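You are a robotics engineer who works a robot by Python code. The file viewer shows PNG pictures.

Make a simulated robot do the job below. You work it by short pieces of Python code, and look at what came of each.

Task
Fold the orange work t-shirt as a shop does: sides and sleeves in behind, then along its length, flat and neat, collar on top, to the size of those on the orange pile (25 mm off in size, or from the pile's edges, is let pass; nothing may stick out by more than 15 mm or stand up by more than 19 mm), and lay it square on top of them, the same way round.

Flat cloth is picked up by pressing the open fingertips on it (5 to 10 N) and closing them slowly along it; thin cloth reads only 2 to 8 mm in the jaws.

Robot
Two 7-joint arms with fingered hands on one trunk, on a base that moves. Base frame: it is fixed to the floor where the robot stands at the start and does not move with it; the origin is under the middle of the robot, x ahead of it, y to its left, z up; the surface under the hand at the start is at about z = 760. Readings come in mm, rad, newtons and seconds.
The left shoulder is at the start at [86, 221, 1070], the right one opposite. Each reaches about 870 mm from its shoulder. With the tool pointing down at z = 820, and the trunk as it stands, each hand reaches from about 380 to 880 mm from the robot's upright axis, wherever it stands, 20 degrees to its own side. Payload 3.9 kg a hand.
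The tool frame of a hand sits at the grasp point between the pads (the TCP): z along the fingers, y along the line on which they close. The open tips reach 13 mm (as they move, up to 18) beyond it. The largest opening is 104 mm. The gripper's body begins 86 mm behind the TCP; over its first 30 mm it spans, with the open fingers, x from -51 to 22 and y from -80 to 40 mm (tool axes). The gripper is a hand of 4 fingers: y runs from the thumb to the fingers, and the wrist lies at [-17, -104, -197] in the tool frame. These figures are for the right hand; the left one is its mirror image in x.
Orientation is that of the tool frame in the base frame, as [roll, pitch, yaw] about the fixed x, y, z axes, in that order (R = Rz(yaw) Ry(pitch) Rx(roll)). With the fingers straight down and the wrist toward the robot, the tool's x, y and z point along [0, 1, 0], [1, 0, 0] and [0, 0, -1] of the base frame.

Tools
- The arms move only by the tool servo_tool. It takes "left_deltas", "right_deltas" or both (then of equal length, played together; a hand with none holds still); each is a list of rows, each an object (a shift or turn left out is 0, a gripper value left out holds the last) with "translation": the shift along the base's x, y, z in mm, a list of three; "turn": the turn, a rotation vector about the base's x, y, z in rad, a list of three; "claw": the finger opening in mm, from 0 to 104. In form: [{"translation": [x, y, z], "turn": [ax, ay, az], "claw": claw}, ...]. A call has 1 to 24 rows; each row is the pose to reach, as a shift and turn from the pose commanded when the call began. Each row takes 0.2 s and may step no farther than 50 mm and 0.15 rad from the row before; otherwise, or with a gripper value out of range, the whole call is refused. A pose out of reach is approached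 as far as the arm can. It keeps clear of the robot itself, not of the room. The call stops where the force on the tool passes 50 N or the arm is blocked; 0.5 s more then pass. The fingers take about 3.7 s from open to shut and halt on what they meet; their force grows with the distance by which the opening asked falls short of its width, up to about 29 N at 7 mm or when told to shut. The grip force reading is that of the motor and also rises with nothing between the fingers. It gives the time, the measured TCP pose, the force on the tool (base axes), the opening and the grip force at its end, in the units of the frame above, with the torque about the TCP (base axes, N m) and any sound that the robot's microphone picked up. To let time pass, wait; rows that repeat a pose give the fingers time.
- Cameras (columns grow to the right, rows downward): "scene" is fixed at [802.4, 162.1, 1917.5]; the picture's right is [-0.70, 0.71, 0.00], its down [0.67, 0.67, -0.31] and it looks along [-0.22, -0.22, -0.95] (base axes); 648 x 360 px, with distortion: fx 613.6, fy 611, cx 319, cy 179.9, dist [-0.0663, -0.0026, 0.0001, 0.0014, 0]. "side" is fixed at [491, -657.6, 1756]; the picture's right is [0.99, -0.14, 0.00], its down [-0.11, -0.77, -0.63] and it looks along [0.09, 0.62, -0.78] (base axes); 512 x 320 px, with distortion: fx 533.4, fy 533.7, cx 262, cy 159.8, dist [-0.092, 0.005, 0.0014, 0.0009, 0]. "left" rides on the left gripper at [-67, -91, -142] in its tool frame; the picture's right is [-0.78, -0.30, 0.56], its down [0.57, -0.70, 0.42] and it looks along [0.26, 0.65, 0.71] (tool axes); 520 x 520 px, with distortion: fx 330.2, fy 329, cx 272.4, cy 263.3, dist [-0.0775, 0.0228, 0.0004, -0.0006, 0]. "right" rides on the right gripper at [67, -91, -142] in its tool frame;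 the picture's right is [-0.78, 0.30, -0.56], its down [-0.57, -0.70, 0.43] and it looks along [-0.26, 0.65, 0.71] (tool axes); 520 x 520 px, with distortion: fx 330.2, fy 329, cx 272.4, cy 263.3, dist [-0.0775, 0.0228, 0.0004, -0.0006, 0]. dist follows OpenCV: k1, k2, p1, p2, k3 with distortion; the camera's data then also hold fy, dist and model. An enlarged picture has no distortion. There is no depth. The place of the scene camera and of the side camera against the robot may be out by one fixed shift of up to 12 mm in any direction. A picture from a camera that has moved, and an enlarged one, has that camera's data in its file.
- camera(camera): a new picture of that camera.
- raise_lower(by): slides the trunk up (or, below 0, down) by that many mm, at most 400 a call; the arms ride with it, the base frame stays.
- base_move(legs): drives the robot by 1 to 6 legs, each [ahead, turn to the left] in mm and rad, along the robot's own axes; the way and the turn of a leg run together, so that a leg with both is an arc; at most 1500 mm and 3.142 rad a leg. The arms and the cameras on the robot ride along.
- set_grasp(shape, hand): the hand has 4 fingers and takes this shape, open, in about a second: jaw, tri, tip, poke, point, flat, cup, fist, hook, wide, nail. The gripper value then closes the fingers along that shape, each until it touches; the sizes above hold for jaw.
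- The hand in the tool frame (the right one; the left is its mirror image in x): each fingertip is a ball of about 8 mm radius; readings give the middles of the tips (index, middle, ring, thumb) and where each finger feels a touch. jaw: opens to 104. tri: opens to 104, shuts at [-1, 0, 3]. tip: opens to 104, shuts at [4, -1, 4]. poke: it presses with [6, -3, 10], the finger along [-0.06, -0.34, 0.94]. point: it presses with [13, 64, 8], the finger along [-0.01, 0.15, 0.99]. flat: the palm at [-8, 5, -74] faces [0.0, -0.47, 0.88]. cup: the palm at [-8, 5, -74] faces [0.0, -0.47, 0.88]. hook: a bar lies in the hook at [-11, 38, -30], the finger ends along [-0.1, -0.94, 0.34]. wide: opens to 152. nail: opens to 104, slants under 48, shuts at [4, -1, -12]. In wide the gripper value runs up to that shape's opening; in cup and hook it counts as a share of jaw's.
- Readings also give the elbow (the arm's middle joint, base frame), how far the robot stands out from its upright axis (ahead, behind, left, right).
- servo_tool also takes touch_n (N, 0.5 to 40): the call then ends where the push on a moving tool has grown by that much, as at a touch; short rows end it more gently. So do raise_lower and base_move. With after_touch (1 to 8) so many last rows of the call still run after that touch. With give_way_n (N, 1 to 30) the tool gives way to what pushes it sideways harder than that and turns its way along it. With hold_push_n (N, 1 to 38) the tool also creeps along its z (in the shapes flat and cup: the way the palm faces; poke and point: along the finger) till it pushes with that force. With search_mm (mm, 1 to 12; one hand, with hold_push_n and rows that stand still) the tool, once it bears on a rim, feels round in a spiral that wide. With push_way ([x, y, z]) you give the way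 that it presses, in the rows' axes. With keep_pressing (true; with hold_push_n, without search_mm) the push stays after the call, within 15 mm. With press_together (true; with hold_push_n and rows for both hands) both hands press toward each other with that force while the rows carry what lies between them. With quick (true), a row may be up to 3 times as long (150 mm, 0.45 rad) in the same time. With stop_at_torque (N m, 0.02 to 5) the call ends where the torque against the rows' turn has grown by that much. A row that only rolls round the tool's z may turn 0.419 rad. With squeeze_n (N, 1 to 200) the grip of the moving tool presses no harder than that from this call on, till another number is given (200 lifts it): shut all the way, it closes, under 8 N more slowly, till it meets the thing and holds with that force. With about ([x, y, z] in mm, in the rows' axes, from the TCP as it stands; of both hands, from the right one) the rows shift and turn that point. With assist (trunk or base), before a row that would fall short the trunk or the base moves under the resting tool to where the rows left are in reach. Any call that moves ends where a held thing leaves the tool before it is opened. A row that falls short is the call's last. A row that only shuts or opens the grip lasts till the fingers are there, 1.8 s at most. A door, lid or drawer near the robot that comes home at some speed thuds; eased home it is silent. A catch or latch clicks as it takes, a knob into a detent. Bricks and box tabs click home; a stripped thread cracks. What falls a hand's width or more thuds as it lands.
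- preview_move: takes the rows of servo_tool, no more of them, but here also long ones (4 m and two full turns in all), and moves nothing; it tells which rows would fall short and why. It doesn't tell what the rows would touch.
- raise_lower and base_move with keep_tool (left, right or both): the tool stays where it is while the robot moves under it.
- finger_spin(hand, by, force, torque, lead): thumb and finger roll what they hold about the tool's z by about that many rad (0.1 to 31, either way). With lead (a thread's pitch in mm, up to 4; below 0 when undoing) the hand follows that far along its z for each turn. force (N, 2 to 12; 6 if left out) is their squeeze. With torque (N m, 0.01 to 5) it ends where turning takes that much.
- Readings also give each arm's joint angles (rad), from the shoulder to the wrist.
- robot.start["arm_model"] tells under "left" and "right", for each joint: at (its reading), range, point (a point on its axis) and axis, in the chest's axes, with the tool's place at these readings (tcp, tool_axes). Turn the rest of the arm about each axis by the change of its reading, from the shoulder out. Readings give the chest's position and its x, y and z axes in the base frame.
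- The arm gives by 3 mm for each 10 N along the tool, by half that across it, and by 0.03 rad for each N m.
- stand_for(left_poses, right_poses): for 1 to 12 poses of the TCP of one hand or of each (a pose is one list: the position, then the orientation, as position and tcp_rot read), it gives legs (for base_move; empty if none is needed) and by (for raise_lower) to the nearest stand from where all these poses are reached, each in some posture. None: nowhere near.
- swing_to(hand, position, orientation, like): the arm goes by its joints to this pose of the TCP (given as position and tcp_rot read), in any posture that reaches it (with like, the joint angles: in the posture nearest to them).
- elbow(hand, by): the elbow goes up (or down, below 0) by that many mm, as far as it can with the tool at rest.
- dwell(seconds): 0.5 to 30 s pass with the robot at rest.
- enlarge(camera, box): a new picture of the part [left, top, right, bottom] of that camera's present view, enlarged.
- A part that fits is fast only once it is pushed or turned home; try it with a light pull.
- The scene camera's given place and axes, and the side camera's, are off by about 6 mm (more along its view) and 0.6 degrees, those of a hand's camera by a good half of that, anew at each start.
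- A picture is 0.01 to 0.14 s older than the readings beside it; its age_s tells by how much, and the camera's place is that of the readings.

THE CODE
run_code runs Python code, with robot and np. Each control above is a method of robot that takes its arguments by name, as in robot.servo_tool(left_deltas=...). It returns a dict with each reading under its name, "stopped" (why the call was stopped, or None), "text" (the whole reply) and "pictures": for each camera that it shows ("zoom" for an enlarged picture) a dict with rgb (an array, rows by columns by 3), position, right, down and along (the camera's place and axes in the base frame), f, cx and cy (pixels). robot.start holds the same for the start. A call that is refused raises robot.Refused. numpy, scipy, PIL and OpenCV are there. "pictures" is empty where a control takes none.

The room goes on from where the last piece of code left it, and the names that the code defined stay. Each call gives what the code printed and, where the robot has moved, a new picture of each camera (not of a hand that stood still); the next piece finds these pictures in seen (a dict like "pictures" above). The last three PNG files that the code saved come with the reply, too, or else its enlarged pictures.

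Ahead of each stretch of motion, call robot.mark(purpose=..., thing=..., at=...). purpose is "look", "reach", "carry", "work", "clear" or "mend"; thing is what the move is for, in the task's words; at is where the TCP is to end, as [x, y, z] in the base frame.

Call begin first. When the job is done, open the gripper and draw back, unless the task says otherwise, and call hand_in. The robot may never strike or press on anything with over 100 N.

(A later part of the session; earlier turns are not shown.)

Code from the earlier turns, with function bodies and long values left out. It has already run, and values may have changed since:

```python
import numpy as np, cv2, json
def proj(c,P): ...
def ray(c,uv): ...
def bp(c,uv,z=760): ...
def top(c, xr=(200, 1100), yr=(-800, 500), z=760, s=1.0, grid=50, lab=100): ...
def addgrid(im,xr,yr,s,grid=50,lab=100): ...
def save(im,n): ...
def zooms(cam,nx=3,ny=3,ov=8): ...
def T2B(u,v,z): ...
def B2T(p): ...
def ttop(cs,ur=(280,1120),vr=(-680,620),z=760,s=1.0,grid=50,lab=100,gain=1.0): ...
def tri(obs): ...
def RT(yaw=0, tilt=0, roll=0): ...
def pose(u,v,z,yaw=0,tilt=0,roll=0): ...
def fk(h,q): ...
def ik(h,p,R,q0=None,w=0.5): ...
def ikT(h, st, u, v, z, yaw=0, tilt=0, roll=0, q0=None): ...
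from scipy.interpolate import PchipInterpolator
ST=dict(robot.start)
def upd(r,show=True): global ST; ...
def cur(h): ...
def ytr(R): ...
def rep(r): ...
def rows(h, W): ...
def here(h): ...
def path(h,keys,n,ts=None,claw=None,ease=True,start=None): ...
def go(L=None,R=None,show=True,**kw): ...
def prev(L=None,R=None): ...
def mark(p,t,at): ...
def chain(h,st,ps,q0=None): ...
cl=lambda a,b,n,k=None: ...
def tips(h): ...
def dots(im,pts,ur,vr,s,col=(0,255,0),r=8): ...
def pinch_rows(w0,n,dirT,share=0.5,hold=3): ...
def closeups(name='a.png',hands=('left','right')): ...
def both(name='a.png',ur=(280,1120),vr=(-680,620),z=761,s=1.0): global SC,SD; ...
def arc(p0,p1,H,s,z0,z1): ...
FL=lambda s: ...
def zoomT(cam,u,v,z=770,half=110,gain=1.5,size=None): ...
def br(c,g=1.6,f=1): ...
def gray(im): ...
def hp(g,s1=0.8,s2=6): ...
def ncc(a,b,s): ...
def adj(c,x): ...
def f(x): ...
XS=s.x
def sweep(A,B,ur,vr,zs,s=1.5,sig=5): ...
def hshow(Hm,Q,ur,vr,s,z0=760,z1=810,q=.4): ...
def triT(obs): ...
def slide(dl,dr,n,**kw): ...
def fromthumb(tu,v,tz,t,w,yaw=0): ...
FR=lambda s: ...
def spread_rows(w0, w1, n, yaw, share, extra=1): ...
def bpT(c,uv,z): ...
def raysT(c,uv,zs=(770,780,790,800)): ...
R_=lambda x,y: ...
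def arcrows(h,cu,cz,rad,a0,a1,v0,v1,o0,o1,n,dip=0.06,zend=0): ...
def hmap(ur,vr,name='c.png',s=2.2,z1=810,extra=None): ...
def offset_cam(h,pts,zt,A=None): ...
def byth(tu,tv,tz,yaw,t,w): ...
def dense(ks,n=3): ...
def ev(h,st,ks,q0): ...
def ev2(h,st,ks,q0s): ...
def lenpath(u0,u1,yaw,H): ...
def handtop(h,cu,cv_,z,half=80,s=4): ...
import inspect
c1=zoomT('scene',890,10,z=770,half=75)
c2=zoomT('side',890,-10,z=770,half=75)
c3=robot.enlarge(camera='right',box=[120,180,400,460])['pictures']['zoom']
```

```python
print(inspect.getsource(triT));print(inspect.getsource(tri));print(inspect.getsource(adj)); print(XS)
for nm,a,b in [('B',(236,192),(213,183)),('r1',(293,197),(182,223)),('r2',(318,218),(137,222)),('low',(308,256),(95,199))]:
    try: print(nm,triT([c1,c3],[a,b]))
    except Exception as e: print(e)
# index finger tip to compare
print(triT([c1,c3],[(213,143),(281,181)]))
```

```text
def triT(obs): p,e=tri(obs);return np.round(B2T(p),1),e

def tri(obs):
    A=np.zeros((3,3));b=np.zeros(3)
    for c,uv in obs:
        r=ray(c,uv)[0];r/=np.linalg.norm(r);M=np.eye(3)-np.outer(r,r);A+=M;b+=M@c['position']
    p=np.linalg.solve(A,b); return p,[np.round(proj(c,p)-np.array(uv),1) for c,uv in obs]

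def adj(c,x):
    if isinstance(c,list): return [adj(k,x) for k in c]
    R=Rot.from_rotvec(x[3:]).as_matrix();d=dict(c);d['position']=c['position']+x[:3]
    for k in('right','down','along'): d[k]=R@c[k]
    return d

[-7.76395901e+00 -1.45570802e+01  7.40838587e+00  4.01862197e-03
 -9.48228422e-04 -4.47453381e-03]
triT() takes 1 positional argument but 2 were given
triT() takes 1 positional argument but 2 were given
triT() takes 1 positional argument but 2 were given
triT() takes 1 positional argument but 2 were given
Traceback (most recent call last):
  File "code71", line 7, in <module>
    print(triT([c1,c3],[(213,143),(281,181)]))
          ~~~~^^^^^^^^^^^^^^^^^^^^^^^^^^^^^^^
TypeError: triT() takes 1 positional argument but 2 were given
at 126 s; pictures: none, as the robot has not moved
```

```python
for nm,a,b in [('B',(236,192),(213,183)),('r1',(293,197),(182,223)),('r2',(318,218),(137,222)),('low',(308,256),(95,199)),('idx',(213,143),(281,181))]:
    print(nm,triT([(c1,a),(c3,b)]))
print(B2T(c3['position']),B2T(c1['position']))
```

```text
B (array([935. , -16.9, 725.1]), [array([-0.4,  5.1]), array([4.6, 3. ])])
r1 (array([913.6,  -1.3, 728.3]), [array([-0.3,  5.2]), array([5.2, 3.1])])
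r2 (array([906.6,  17.9, 738.2]), [array([1.7, 9.9]), array([12.3,  4.4])])
low (array([917.9,  29. , 729.1]), [array([ 4.5, 10.4]), array([14.6,  2. ])])
idx (array([931.4, -36.3, 744.5]), [array([-1. ,  3.5]), array([2.8, 2.6])])
[827.35261934  93.11634263 914.6       ] [ 731.18705117  368.08649282 1917.5       ]
at 126 s; pictures: none, as the robot has not moved
```

```python
c2=zoomT('side',885,-30,z=770,half=70)
c3=robot.enlarge(camera='right',box=[120,160,460,500])['pictures']['zoom']
T=tips('right')
im=np.clip(c2['rgb']*1.6,0,255).astype(np.uint8)
im=cv2.resize(im,None,fx=2,fy=2,interpolation=cv2.INTER_CUBIC)
for t in T:
    p=proj(c2,T2B(*t))*2;cv2.circle(im,(int(p[0]),int(p[1])),22,(0,255,0),1)
save(im,'a.png')
ur,vr=(820,940),(-80,50)
r1=[dots(ttop([c2],ur,vr,z,3,grid=10,lab=20,gain=1.6),T,ur,vr,3) for z in (762,772,782)]
r2=[dots(ttop([c3],ur,vr,z,3,grid=10,lab=20,gain=1.5),T,ur,vr,3) for z in (762,772,782)]
save(np.vstack([np.hstack(r1),np.hstack(r2)]),'b.png')
```

```text
at 126 s; pictures: a.png, b.png
```

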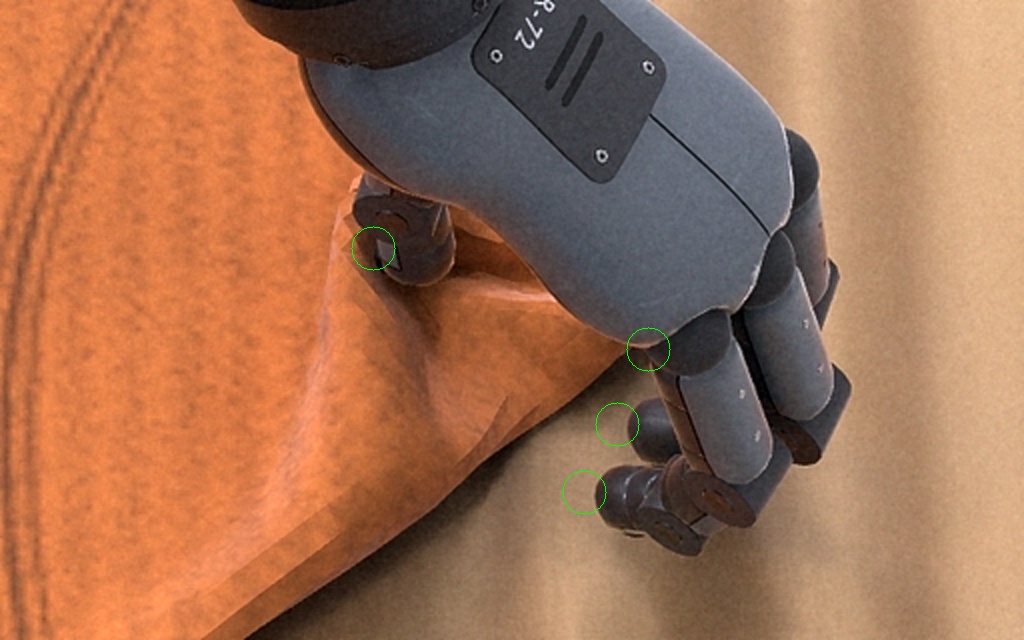

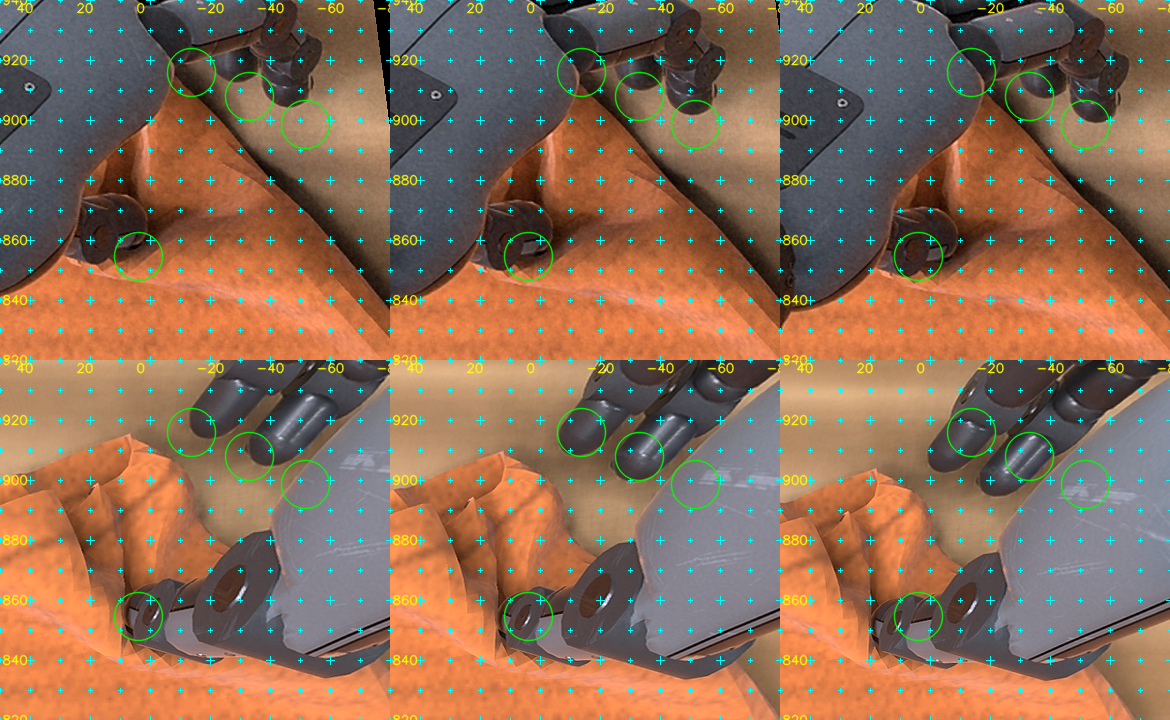

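```python
c1=zoomT('scene',605,10,z=772,half=95);c2=zoomT('side',610,-30,z=772,half=75)
save(cv2.resize(np.clip(c1['rgb']*1.6,0,255).astype(np.uint8),None,fx=1.6,fy=1.6,interpolation=cv2.INTER_CUBIC),'a.png')
save(cv2.resize(np.clip(c2['rgb']*1.6,0,255).astype(np.uint8),None,fx=1.6,fy=1.6,interpolation=cv2.INTER_CUBIC),'b.png')
save(ttop([c1],(500,700),(-120,130),772,4,grid=10,lab=20,gain=1.6),'c.png')
```

```text
at 126 s; pictures: a.png, b.png, c.png
```

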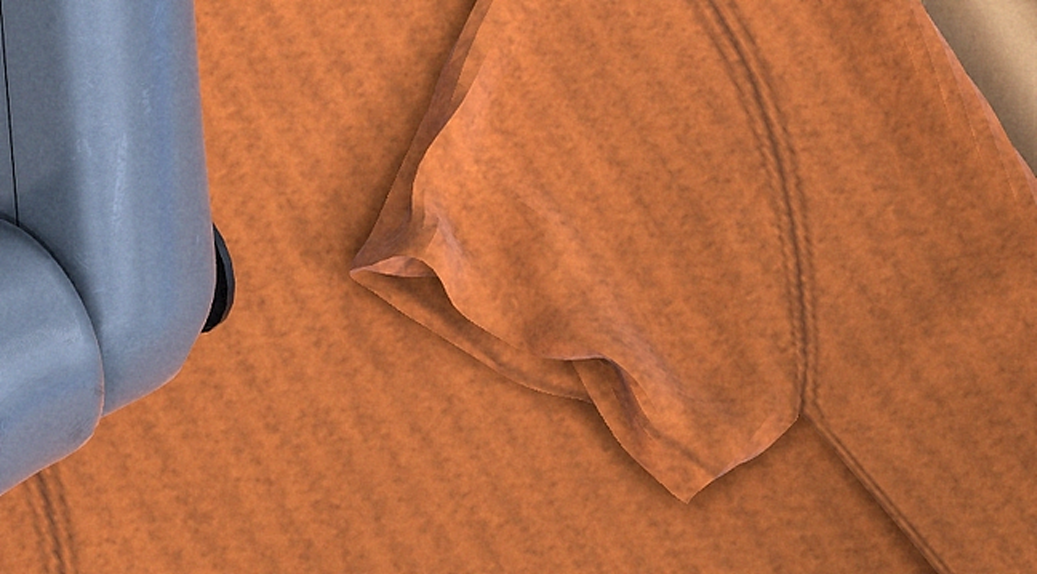

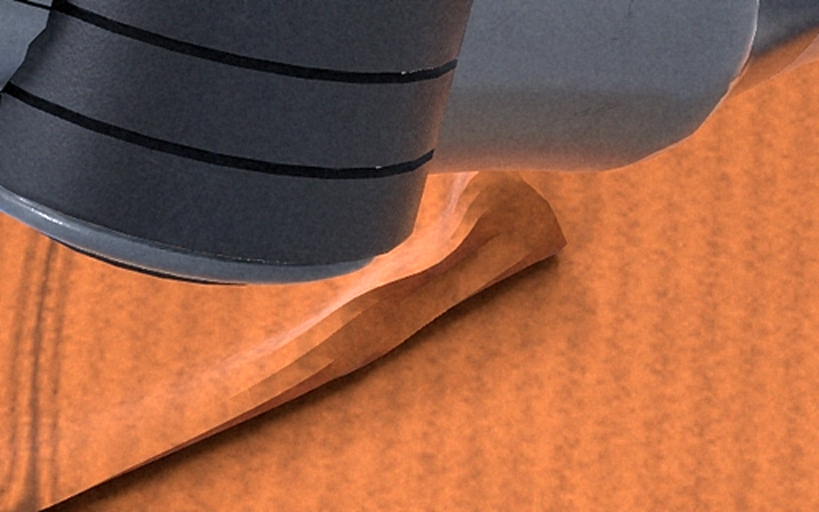

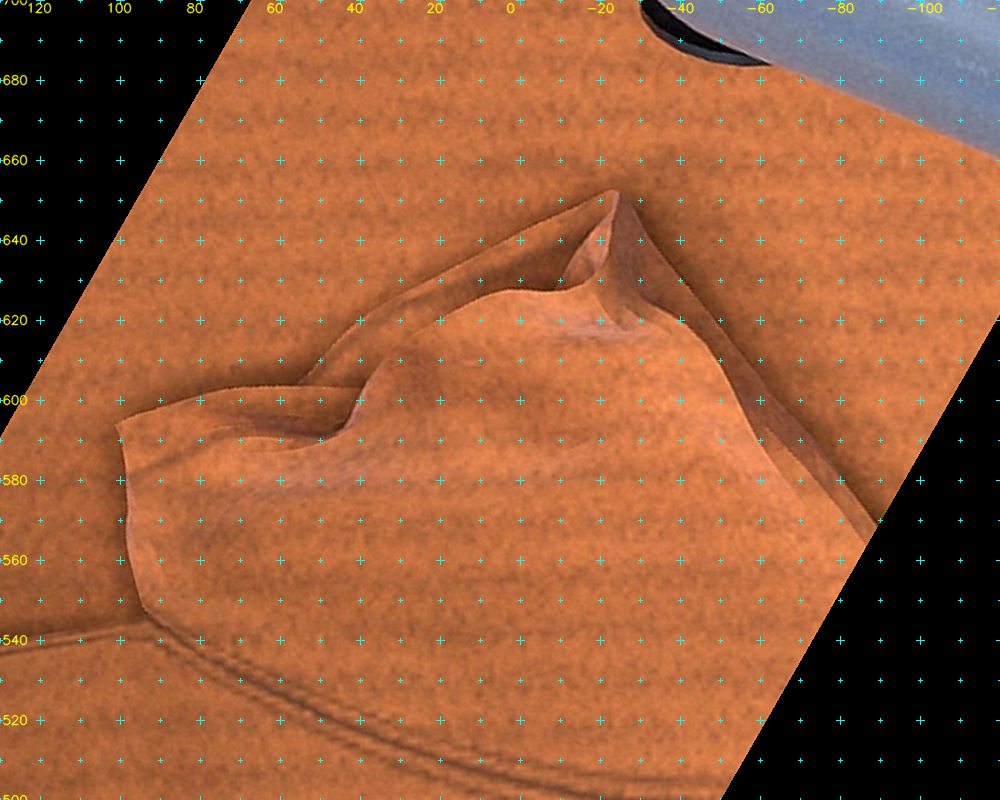

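```python
print({k:v for k,v in ST.items() if k.startswith('left') and 'joint' not in k})
closeups('a.png')
print([k for k in ST.keys()])
```

```text
{'left_position': [859.7, 270.5, 799.8], 'left_tcp_rot': [3.089, -0.002, 1.307], 'left_force': [-0.5, -0.1, 0.0], 'left_moment': [0.0, -0.06, 0.02], 'left_gripper_width': 0.4, 'left_grasp_force': 29.2, 'left_shape': 'jaw', 'left_fingertips': [[-7.4, 8.9, 3.9], [10.4, 7.9, 3.7], [30.4, 2.1, 0.8], [0.9, -2.8, -0.1]], 'left_elbow': [414.8, 391.1, 1049.2], 'left_mean force': [-0.61, -0.05, 0.09], 'left_touch': [[-12.1, 10.5, 12.9], None, None, None]}
['stopped', 'text', 'time_s', 'left_position', 'left_tcp_rot', 'left_force', 'left_moment', 'left_gripper_width', 'left_grasp_force', 'left_shape', 'left_fingertips', 'left_joint angles', 'left_elbow', 'right_position', 'right_tcp_rot', 'right_force', 'right_moment', 'right_gripper_width', 'right_grasp_force', 'right_shape', 'right_fingertips', 'right_joint angles', 'right_elbow', 'trunk travel left (down, up)', 'robot x, y, heading', 'stands out', 'chest position', 'chest axes', 'pictures', 'arm_model', "left joints allow a turn about the tool's z of", "right joints allow a turn about the tool's z of", 'left_mean force', 'right_mean force', 'stopped in row 6 (left hand)', 'stopped in row 4 (right hand)', 'left_touch', 'stopped in row 2 (right hand)', 'stopped in row 10 (right hand)']
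at 126 s; pictures: a.png
```

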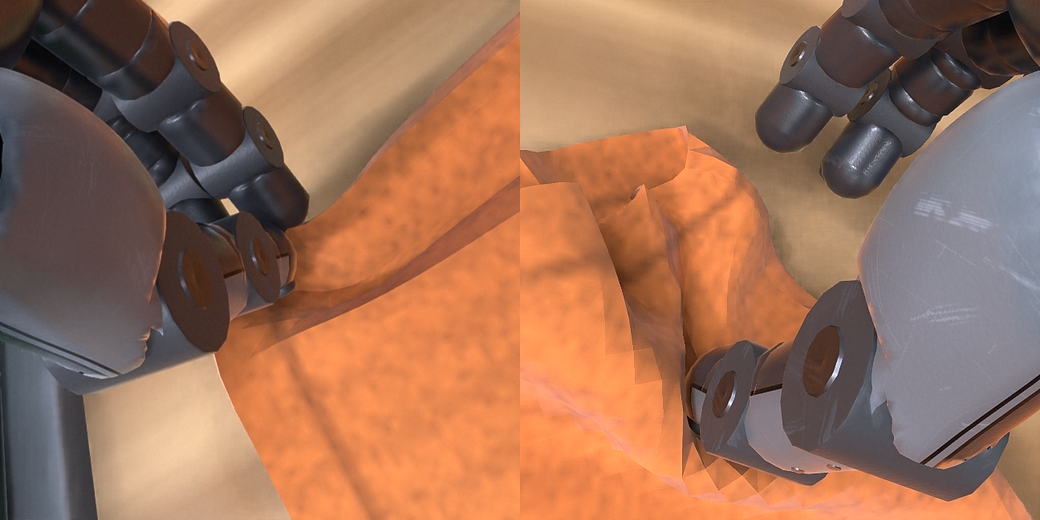

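```python
tg=byth(854,4.5,767.5,-18,1.5,42)
print(tg)
mark('reach','far sleeve tip of the orange t-shirt',(tg[0],tg[1],765))
Rr=path('right',[tg],3,claw=42)
r=go(R=Rr+[Rr[-1]])
r=upd(robot.servo_tool(right_deltas=[{}]*5,hold_push_n=7))
print(tips('right'),ST['right_fingertips'],r.get('right_touch'))
save(handtop('right',885,10,758,half=70,s=5),'c.png')
```

```text
(np.float64(882.4472311176107), np.float64(-4.743065693401374), np.float64(771.2842804241628), -18, 1.5, 0, 42)
t 127.2 stopped: None
  left T [757.8 487.4 799.9] ytr [0.2 3.  0.1] F [-0.6 -0.2  0. ] w 0.4 g 28.7 q [ 0.65  0.79 -0.78  1.3   0.83 -0.73  0.31]
  right T [882.2  -5.5 771.1] ytr [-17.9   1.6  -0.2] F [ 0.1 -0.3  0. ] w 42.5 g 0.0 q [ 1.37  0.74 -2.07  1.31  0.83 -0.84  2.05]
  base [150.2  40.8] 15.2 chest z 1199.5
   right joints allow a turn about the tool's z of [0.873, -1.745]
t 128.6 stopped: None
  left T [756.9 487.4 800.4] ytr [0.2 3.  0.1] F [-0.3 -0.3  0. ] w 0.4 g 28.8 q [ 0.65  0.79 -0.78  1.3   0.83 -0.73  0.31]
  right T [882.6  -5.  767.1] ytr [-18.    1.4  -0.1] F [ 0.1 -0.5  7.3] w 42.1 g 0.0 q [ 1.36  0.72 -2.06  1.29  0.83 -0.83  2.04]
  base [150.2  40.8] 15.2 chest z 1199.6
   left_mean force [-0.56, -0.04, 0.0]
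   right_mean force [-0.27, -0.32, 4.24]
   right joints allow a turn about the tool's z of [0.873, -1.571]
[[912.74468262  -4.99446655 764.18577338]
 [907.58912106 -24.1381798  764.05002436]
 [900.40508829 -44.40387771 767.27975524]
 [855.50172363   4.22078702 763.19443742]] [[9.3, 28.6, 3.6], [-10.5, 29.6, 3.8], [-32.0, 29.1, 0.6], [0.4, -28.7, 3.2]] None
at 129 s; pictures: scene, right, side, c.png
```

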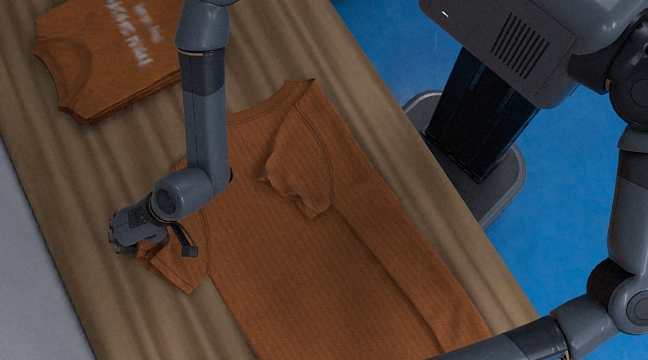

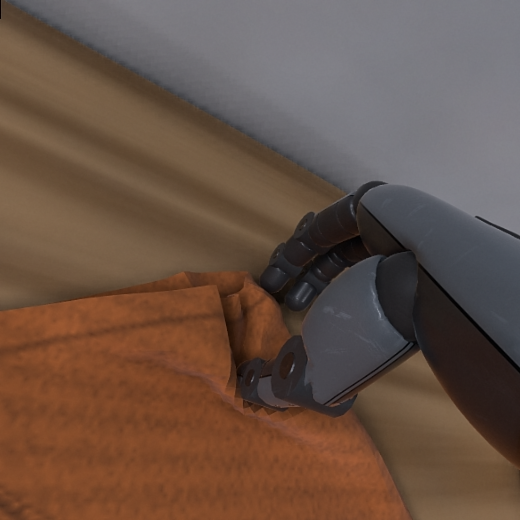

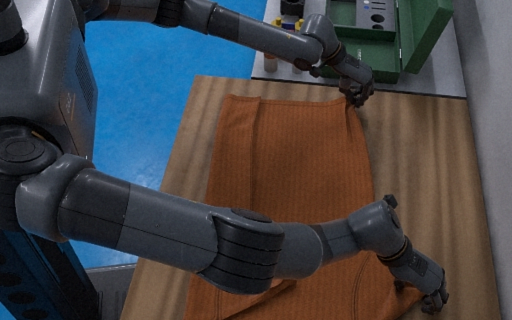

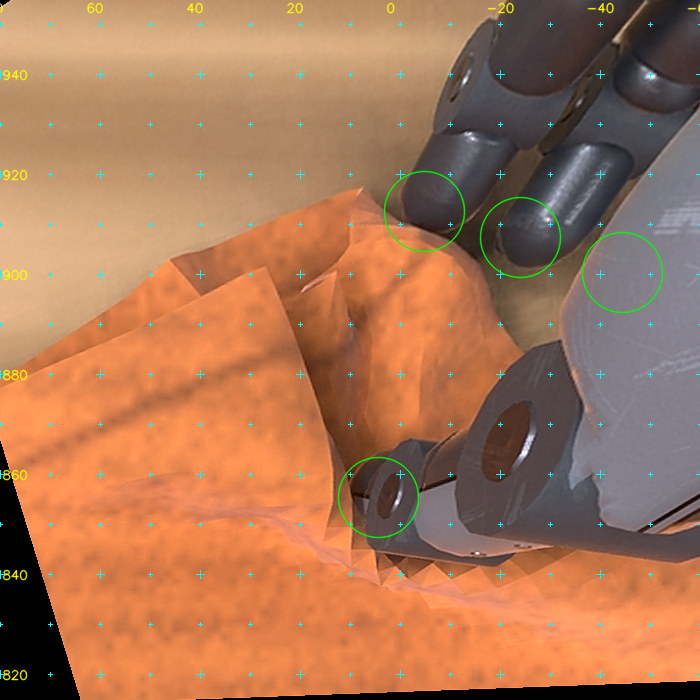

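```python
h0=here('right')
def tw(w): return float(np.interp(w,[0,5,10,20,42],[9,5,3,1.8,1.4]))
b0=np.array(byth(855.5,4.2,763.2,-18,1.4,42)[:3]);off=h0[:3]-b0
ws=[37.8,33.6,29.4,25.2,21,16.8,12.6,8.4,4.2,0,0,0]
Rr=[]
for w in ws:
    b=byth(855.5+0.12*(42-w)*0.95,4.2-0.12*(42-w)*0.31,763.2,-18,tw(w),w);Rr.append(list(np.array(b[:3])+off)+list(b[3:]))
print(np.round(Rr,1)[[0,4,9]])
mark('work','pinch the far sleeve tip',Rr[-1])
r=go(R=Rr,hold_push_n=7)
print(ST['right_fingertips'],r.get('right_touch'))
closeups('a.png',hands=('right',))
```

```text
[[ 8.811e+02 -4.500e+00  7.671e+02 -1.800e+01  1.500e+00  0.000e+00
   3.780e+01]
 [ 8.750e+02 -2.500e+00  7.670e+02 -1.800e+01  1.800e+00  0.000e+00
   2.100e+01]
 [ 8.669e+02  1.000e-01  7.677e+02 -1.800e+01  9.000e+00  0.000e+00
   0.000e+00]]
t 131.5 stopped: None
  left T [756.9 487.6 800.5] ytr [0.2 3.  0.1] F [-0.4 -0.1  0.1] w 0.4 g 28.9 q [ 0.65  0.79 -0.78  1.3   0.83 -0.73  0.31]
  right T [8.682e+02 3.000e-01 7.625e+02] ytr [-18.2   9.8   0.3] F [ 1.2 -0.3  8.3] w 6.8 g 28.8 q [ 1.32  0.72 -2.08  1.37  0.58 -0.95  2.27]
  base [150.2  40.8] 15.2 chest z 1199.6
   left_mean force [-0.42, 0.13, -0.06]
   right_mean force [0.98, -0.88, 8.07]
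   right_touch [None, [-16.3, 6.6, 11.3], None, None]
   right joints allow a turn about the tool's z of [1.222, -2.094]
[[7.3, 11.8, 4.4], [-10.1, 10.0, 3.4], [-29.3, 7.4, 0.1], [1.1, 0.3, -2.5]] [None, [-16.3, 6.6, 11.3], None, None]
at 132 s; pictures: scene, right, side, a.png
```

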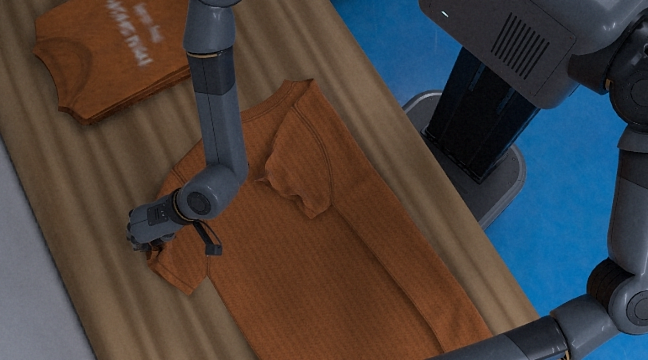

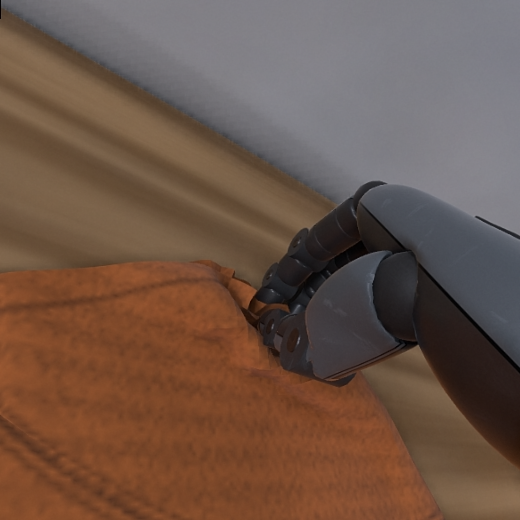

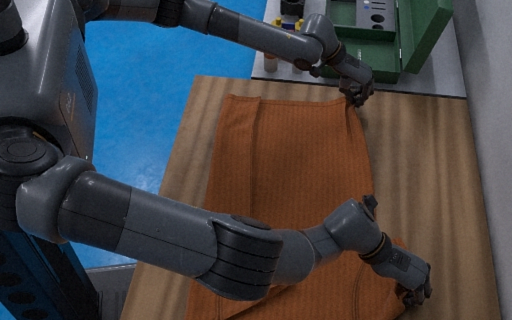

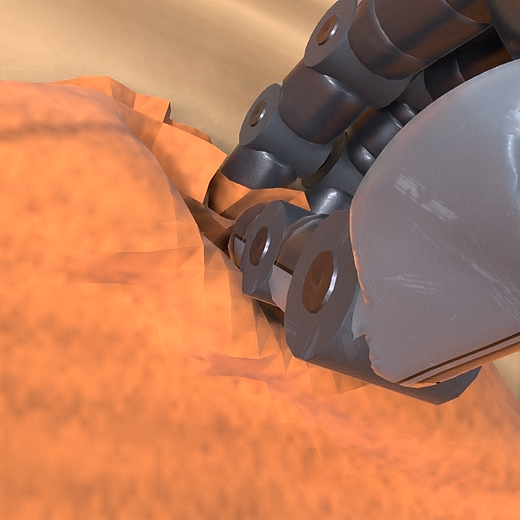

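```python
mark('work','fold the far side and sleeve of the orange t-shirt',(872,0,812))
Rr=path('right',[(873,1,812,-18,4,0)],5)
r=go(R=Rr)
print(ST['right_fingertips'],r.get('right_touch'))
closeups('a.png',hands=('right',))
c1=zoomT('scene',850,10,z=785,half=130);c2=zoomT('side',850,-10,z=785,half=110)
save(np.clip(c1['rgb']*1.5,0,255).astype(np.uint8),'b.png');save(np.clip(c2['rgb']*1.5,0,255).astype(np.uint8),'c.png')
```

```text
t 133.0 stopped: None
  left T [757.8 487.5 799.7] ytr [0.2 3.  0.1] F [-0.  -0.2 -0.1] w 0.4 g 29.1 q [ 0.65  0.79 -0.78  1.3   0.83 -0.73  0.31]
  right T [8.716e+02 8.000e-01 8.069e+02] ytr [-17.6   3.7  -0.2] F [ 0.  -0.4 -0.1] w 5.8 g 29.3 q [ 1.43  0.81 -2.04  1.47  0.77 -0.93  2.09]
  base [150.2  40.8] 15.2 chest z 1199.3
   right joints allow a turn about the tool's z of [1.222, -1.92]
[[7.3, 11.8, 4.4], [-10.1, 10.0, 3.4], [-30.7, 6.9, -0.2], [0.0, -0.1, -1.2]] None
at 133 s; pictures: scene, right, side, a.png, b.png, c.png
```

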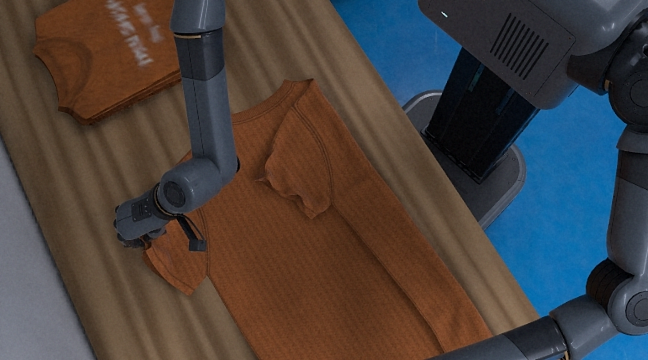

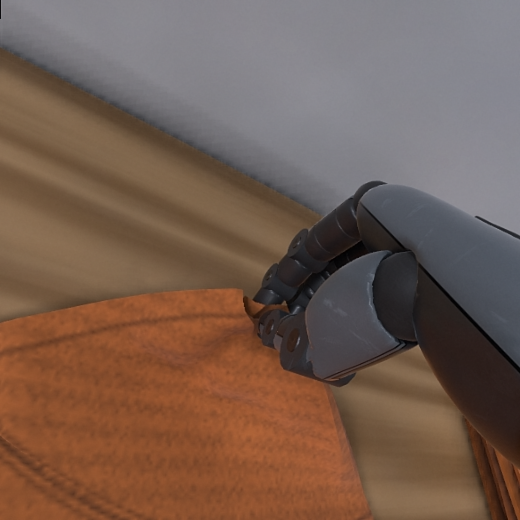

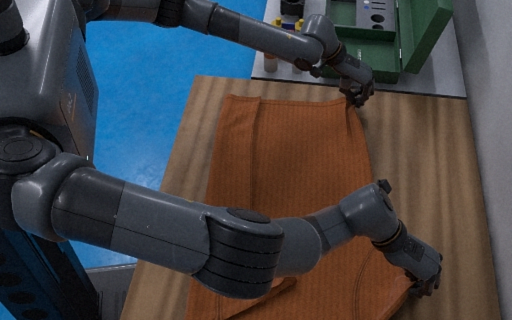

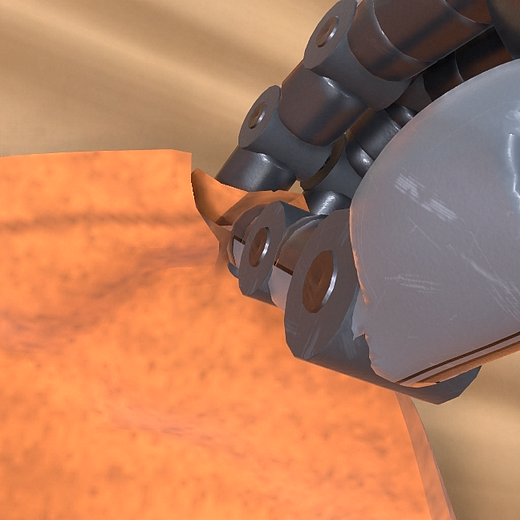

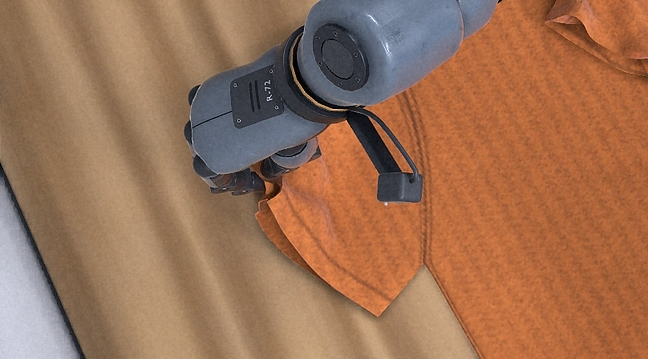

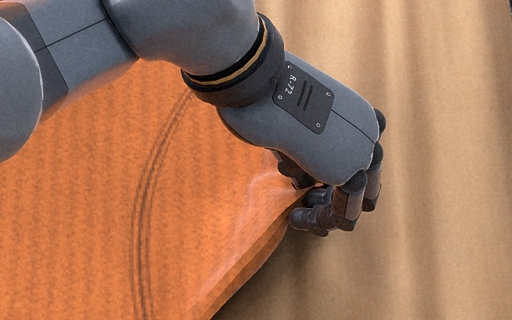

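```python
both(ur=(380,960),vr=(-260,580),s=1.3)
def farfold(n=22,uLend=586,uRend=514,zL=800,zR=797):
    s=np.arange(1,n+1)/n;s=0.5*s+0.5*s*s*(3-2*s)
    out={}
    for h,cu,cz,rad,uend,zend,v1,o1 in (('left',693,778,107,uLend,zL,483,(0,35,0)),('right',701,768,187,uRend,zR,-3,(14,36,0))):
        h0=here(h);a0=np.arctan2(h0[2]-cz,h0[0]-cu);r0=np.hypot(h0[2]-cz,h0[0]-cu)
        a1=np.arctan2(zend-cz,uend-cu);r1=np.hypot(zend-cz,uend-cu);W=[]
        for k in s:
            a=a0+(a1-a0)*k
            rr=np.interp(k,[0,0.25,0.5,0.8,1],[r0,rad*0.93,rad*0.94,rad*0.95,r1])
            ko=np.clip((k-0.1)/0.85,0,1);ko=ko*ko*(3-2*ko)
            W.append([cu+rr*np.cos(a),h0[1]+(v1-h0[1])*k,cz+rr*np.sin(a)]+list(h0[3:]+(np.array(o1)-h0[3:])*ko)+[None])
        out[h]=W
    return out['left'],out['right']
Lf,Rf=farfold()
print(np.round(np.array([w[:6] for w in Lf])[::3],0));print(np.round(np.array([w[:6] for w in Rf])[::3],0))
prev(Lf,Rf)
for h,W in (('left',Lf),('right',Rf)):
    o=chain(h,(150.2,40.8,15.2,1199.5),W)
    print(h,[ (round(e,1),round(m,2)) for e,m,q,p in o][::3],np.round(o[-1][2],2))
```

```text
[[759. 487. 805.   0.   3.   0.]
 [759. 487. 831.   0.   3.   0.]
 [742. 486. 865.   0.   7.   0.]
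 [702. 486. 878.   0.  14.   0.]
 [658. 485. 873.   0.  24.   0.]
 [622. 484. 851.   0.  31.   0.]
 [598. 483. 824.   0.  35.   0.]
 [586. 483. 800.   0.  35.   0.]]
[[868.   1. 819. -18.   4.  -0.]
 [845.   0. 866. -17.   4.  -0.]
 [796.  -0. 914. -14.   7.  -0.]
 [722.  -1. 942.  -6.  15.  -0.]
 [641.  -2. 934.   3.  25.  -0.]
 [575.  -2. 893.  10.  32.  -0.]
 [533.  -3. 842.  14.  36.  -0.]
 [514.  -3. 797.  14.  36.   0.]]
every row is in reach
left fingertips at the last pose, as now bent (base frame): [[700.0, 301.0, 802.0], [705.0, 319.0, 802.0], [702.0, 340.0, 801.0], [690.0, 312.0, 799.0]]
right fingertips at the last pose, as now bent (base frame): [[507.0, -132.0, 801.0], [505.0, -150.0, 801.0], [499.0, -169.0, 801.0], [494.0, -139.0, 798.0]]
left [(np.float64(0.0), np.float64(1.2)), (np.float64(0.0), np.float64(1.13)), (np.float64(0.0), np.float64(0.96)), (np.float64(0.0), np.float64(0.73)), (np.float64(0.0), np.float64(0.61)), (np.float64(0.0), np.float64(0.59)), (np.float64(0.0), np.float64(0.63)), (np.float64(0.0), np.float64(0.67))] [-0.3   0.73 -0.27  1.84  0.18 -0.08  0.43]
right [(np.float64(0.0), np.float64(0.52)), (np.float64(0.0), np.float64(0.54)), (np.float64(0.0), np.float64(0.5)), (np.float64(0.0), np.float64(0.18)), (np.float64(0.0), np.float64(0.05)), (np.float64(0.0), np.float64(0.1)), (np.float64(0.0), np.float64(0.26)), (np.float64(0.0), np.float64(0.4))] [-0.08  1.03 -1.34  2.11 -1.24 -1.27  2.  ]
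at 133 s; pictures: scene, side, a.png, b.png
```

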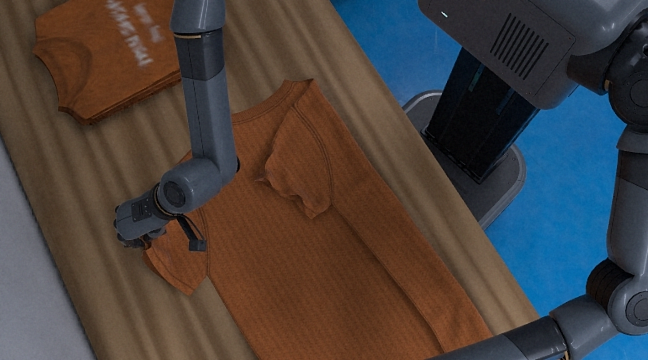

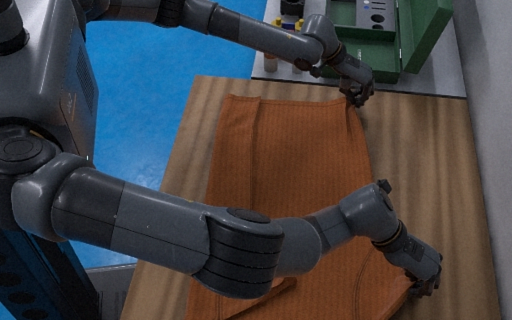

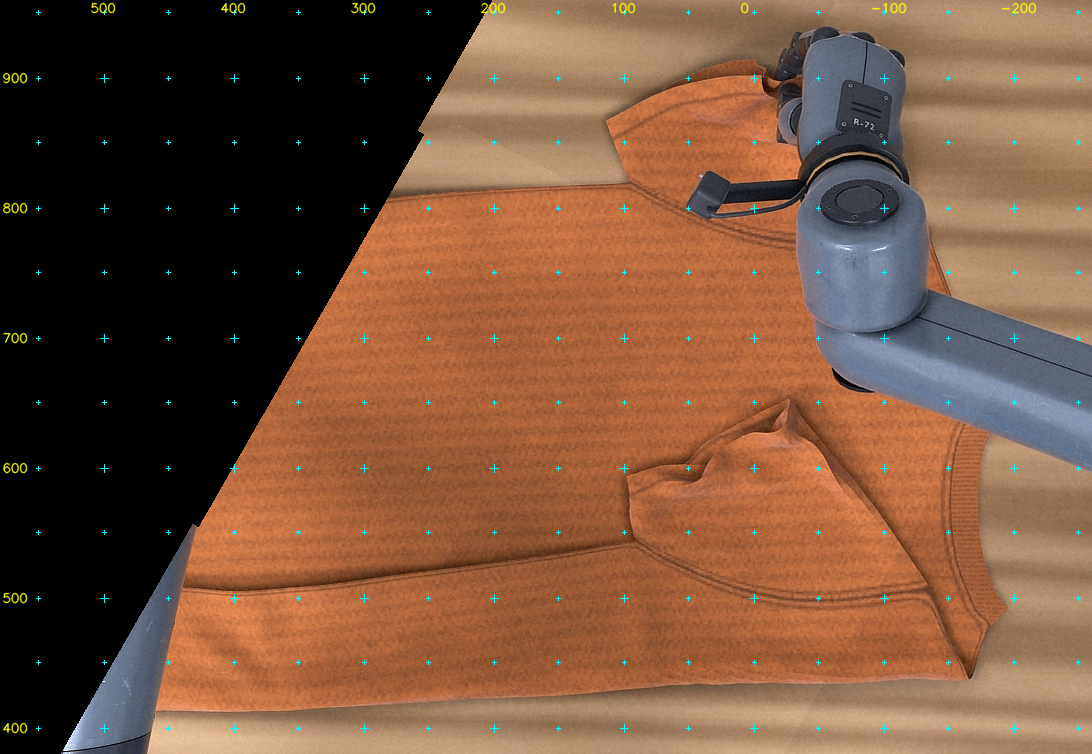

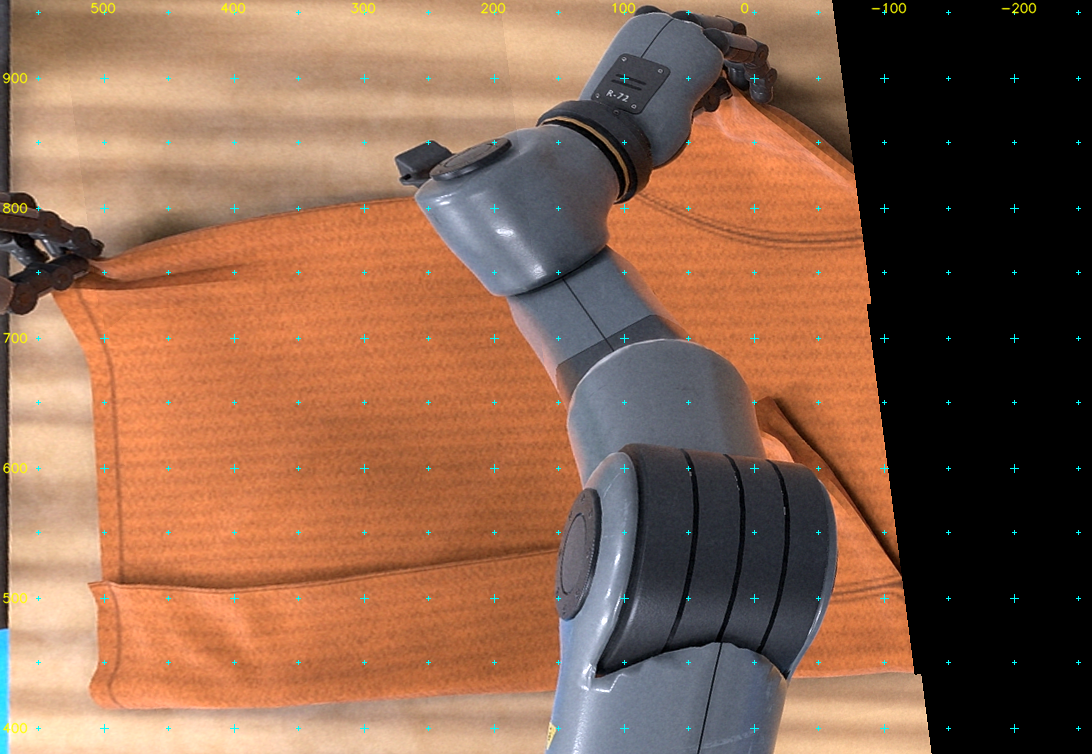

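```python
def farfold(n=22,uLend=594,uRend=530,zL=812,zR=815):
    s=np.arange(1,n+1)/n;s=0.5*s+0.5*s*s*(3-2*s)
    out={}
    for h,cu,cz,rad,uend,zend,v1,o1 in (('left',693,778,107,uLend,zL,483,(0,33,0)),('right',705,768,183,uRend,zR,-3,(12,34,0))):
        h0=here(h);a0=np.arctan2(h0[2]-cz,h0[0]-cu);r0=np.hypot(h0[2]-cz,h0[0]-cu)
        a1=np.arctan2(zend-cz,uend-cu);r1=np.hypot(zend-cz,uend-cu);W=[]
        for k in s:
            a=a0+(a1-a0)*k
            rr=float(PchipInterpolator([0,0.25,0.5,0.8,1],[r0,rad*0.96,rad*0.96,rad*0.965,r1])(k))
            ko=np.clip((k-0.1)/0.88,0,1);ko=ko*ko*(3-2*ko)
            W.append([cu+rr*np.cos(a),h0[1]+(v1-h0[1])*k,cz+rr*np.sin(a)]+list(h0[3:]+(np.array(o1)-h0[3:])*ko)+[None])
        out[h]=W
    return out['left'],out['right']
Lf,Rf=farfold()
mark('work','fold the far side and sleeve of the orange t-shirt',Rf[-1])
r=go(Lf,Rf)
both(ur=(380,860),vr=(-260,580),s=1.3)
```

```text
t 138.4 stopped: None
  left T [593.4 482.6 812. ] ytr [-0.  32.7  0.2] F [-0.7 -0.7  1.1] w 0.4 g 28.9 q [-0.27  0.78 -0.28  1.87  0.16 -0.16  0.51]
  right T [529.8  -3.5 815.1] ytr [11.8 33.5  0.2] F [-0.2 -0.1  0.5] w 5.4 g 28.6 q [ 0.57  1.09 -1.93  2.22 -0.9  -1.62  2.16]
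  base [150.2  40.8] 15.2 chest z 1197.8
   left joints allow a turn about the tool's z of [5.061, -0.873]
   right joints allow a turn about the tool's z of [2.443, -1.92]
at 138 s; pictures: scene, right, left, side, a.png, b.png
```

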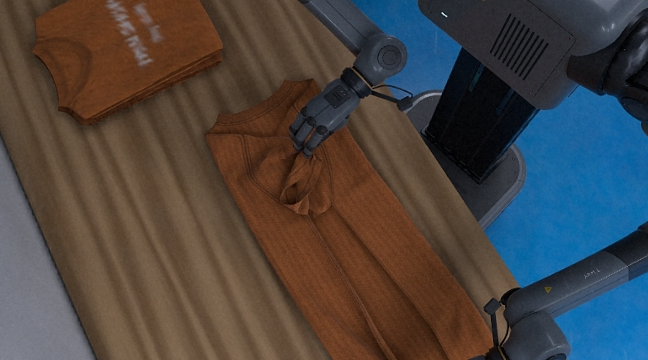

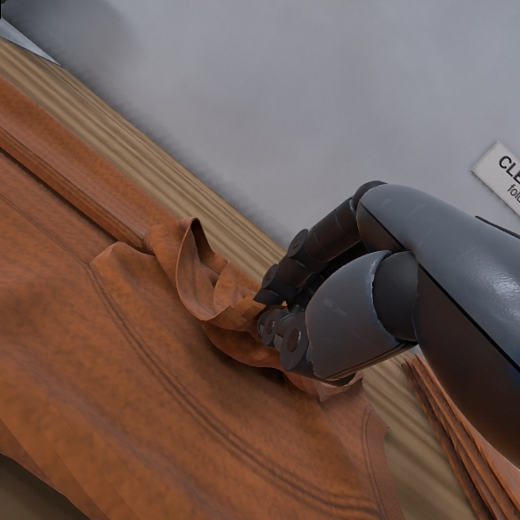

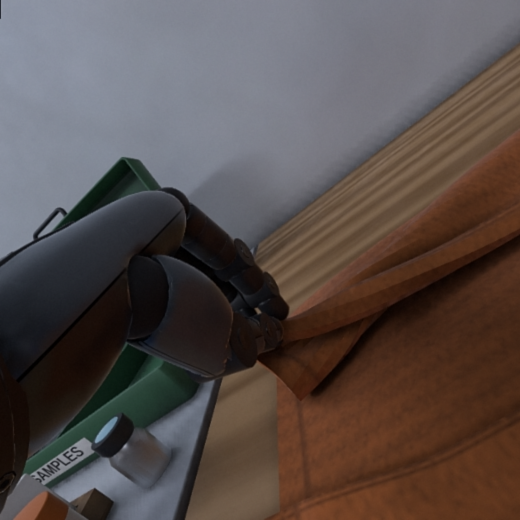

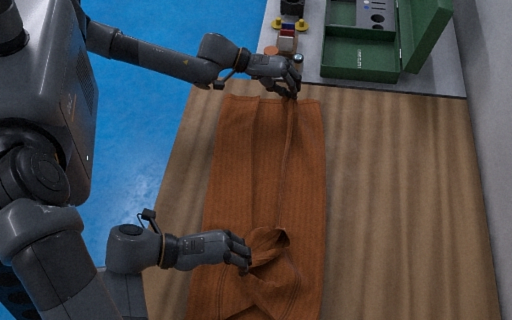

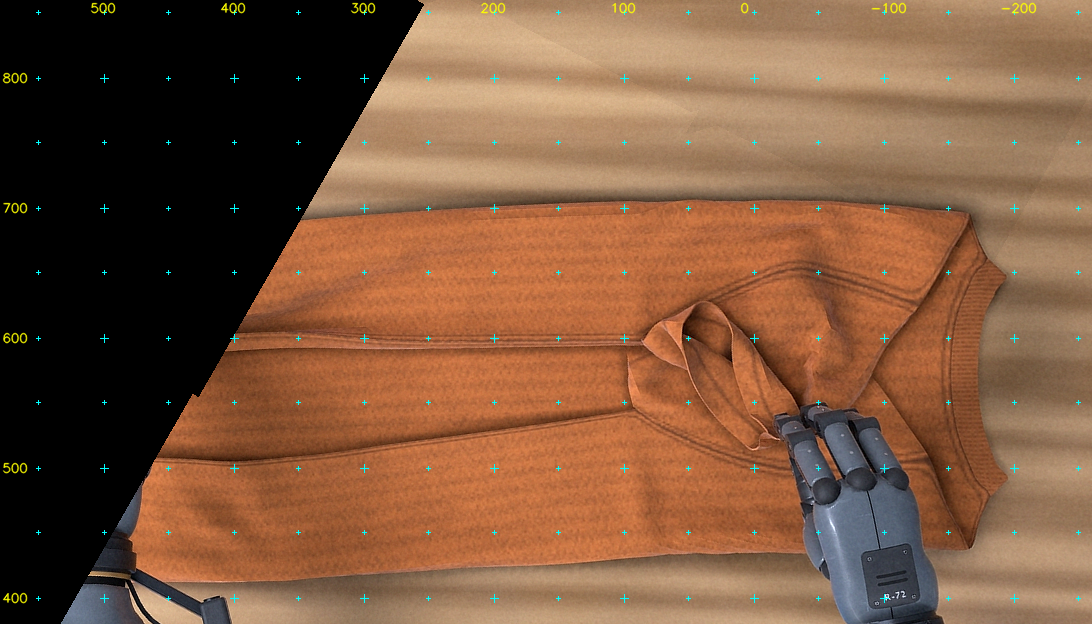

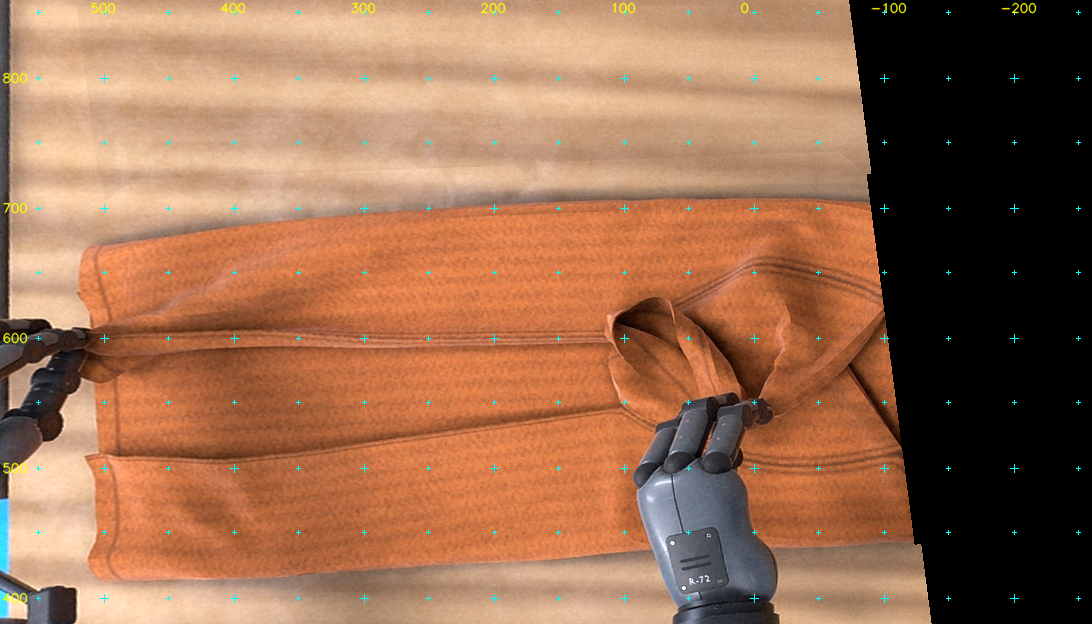

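```python
c1=zoomT('scene',590,15,z=790,half=105);c2=zoomT('side',590,15,z=790,half=95)
c3=robot.enlarge(camera='right',box=[80,160,380,460])['pictures']['zoom']
def big(c,f=1.6,g=1.6): return cv2.resize(np.clip(c['rgb']*g,0,255).astype(np.uint8),None,fx=f,fy=f,interpolation=cv2.INTER_CUBIC)
save(big(c1),'a.png');save(big(c2,2),'b.png');save(big(c3),'c.png')
```

```text
at 138 s; pictures: a.png, b.png, c.png
```

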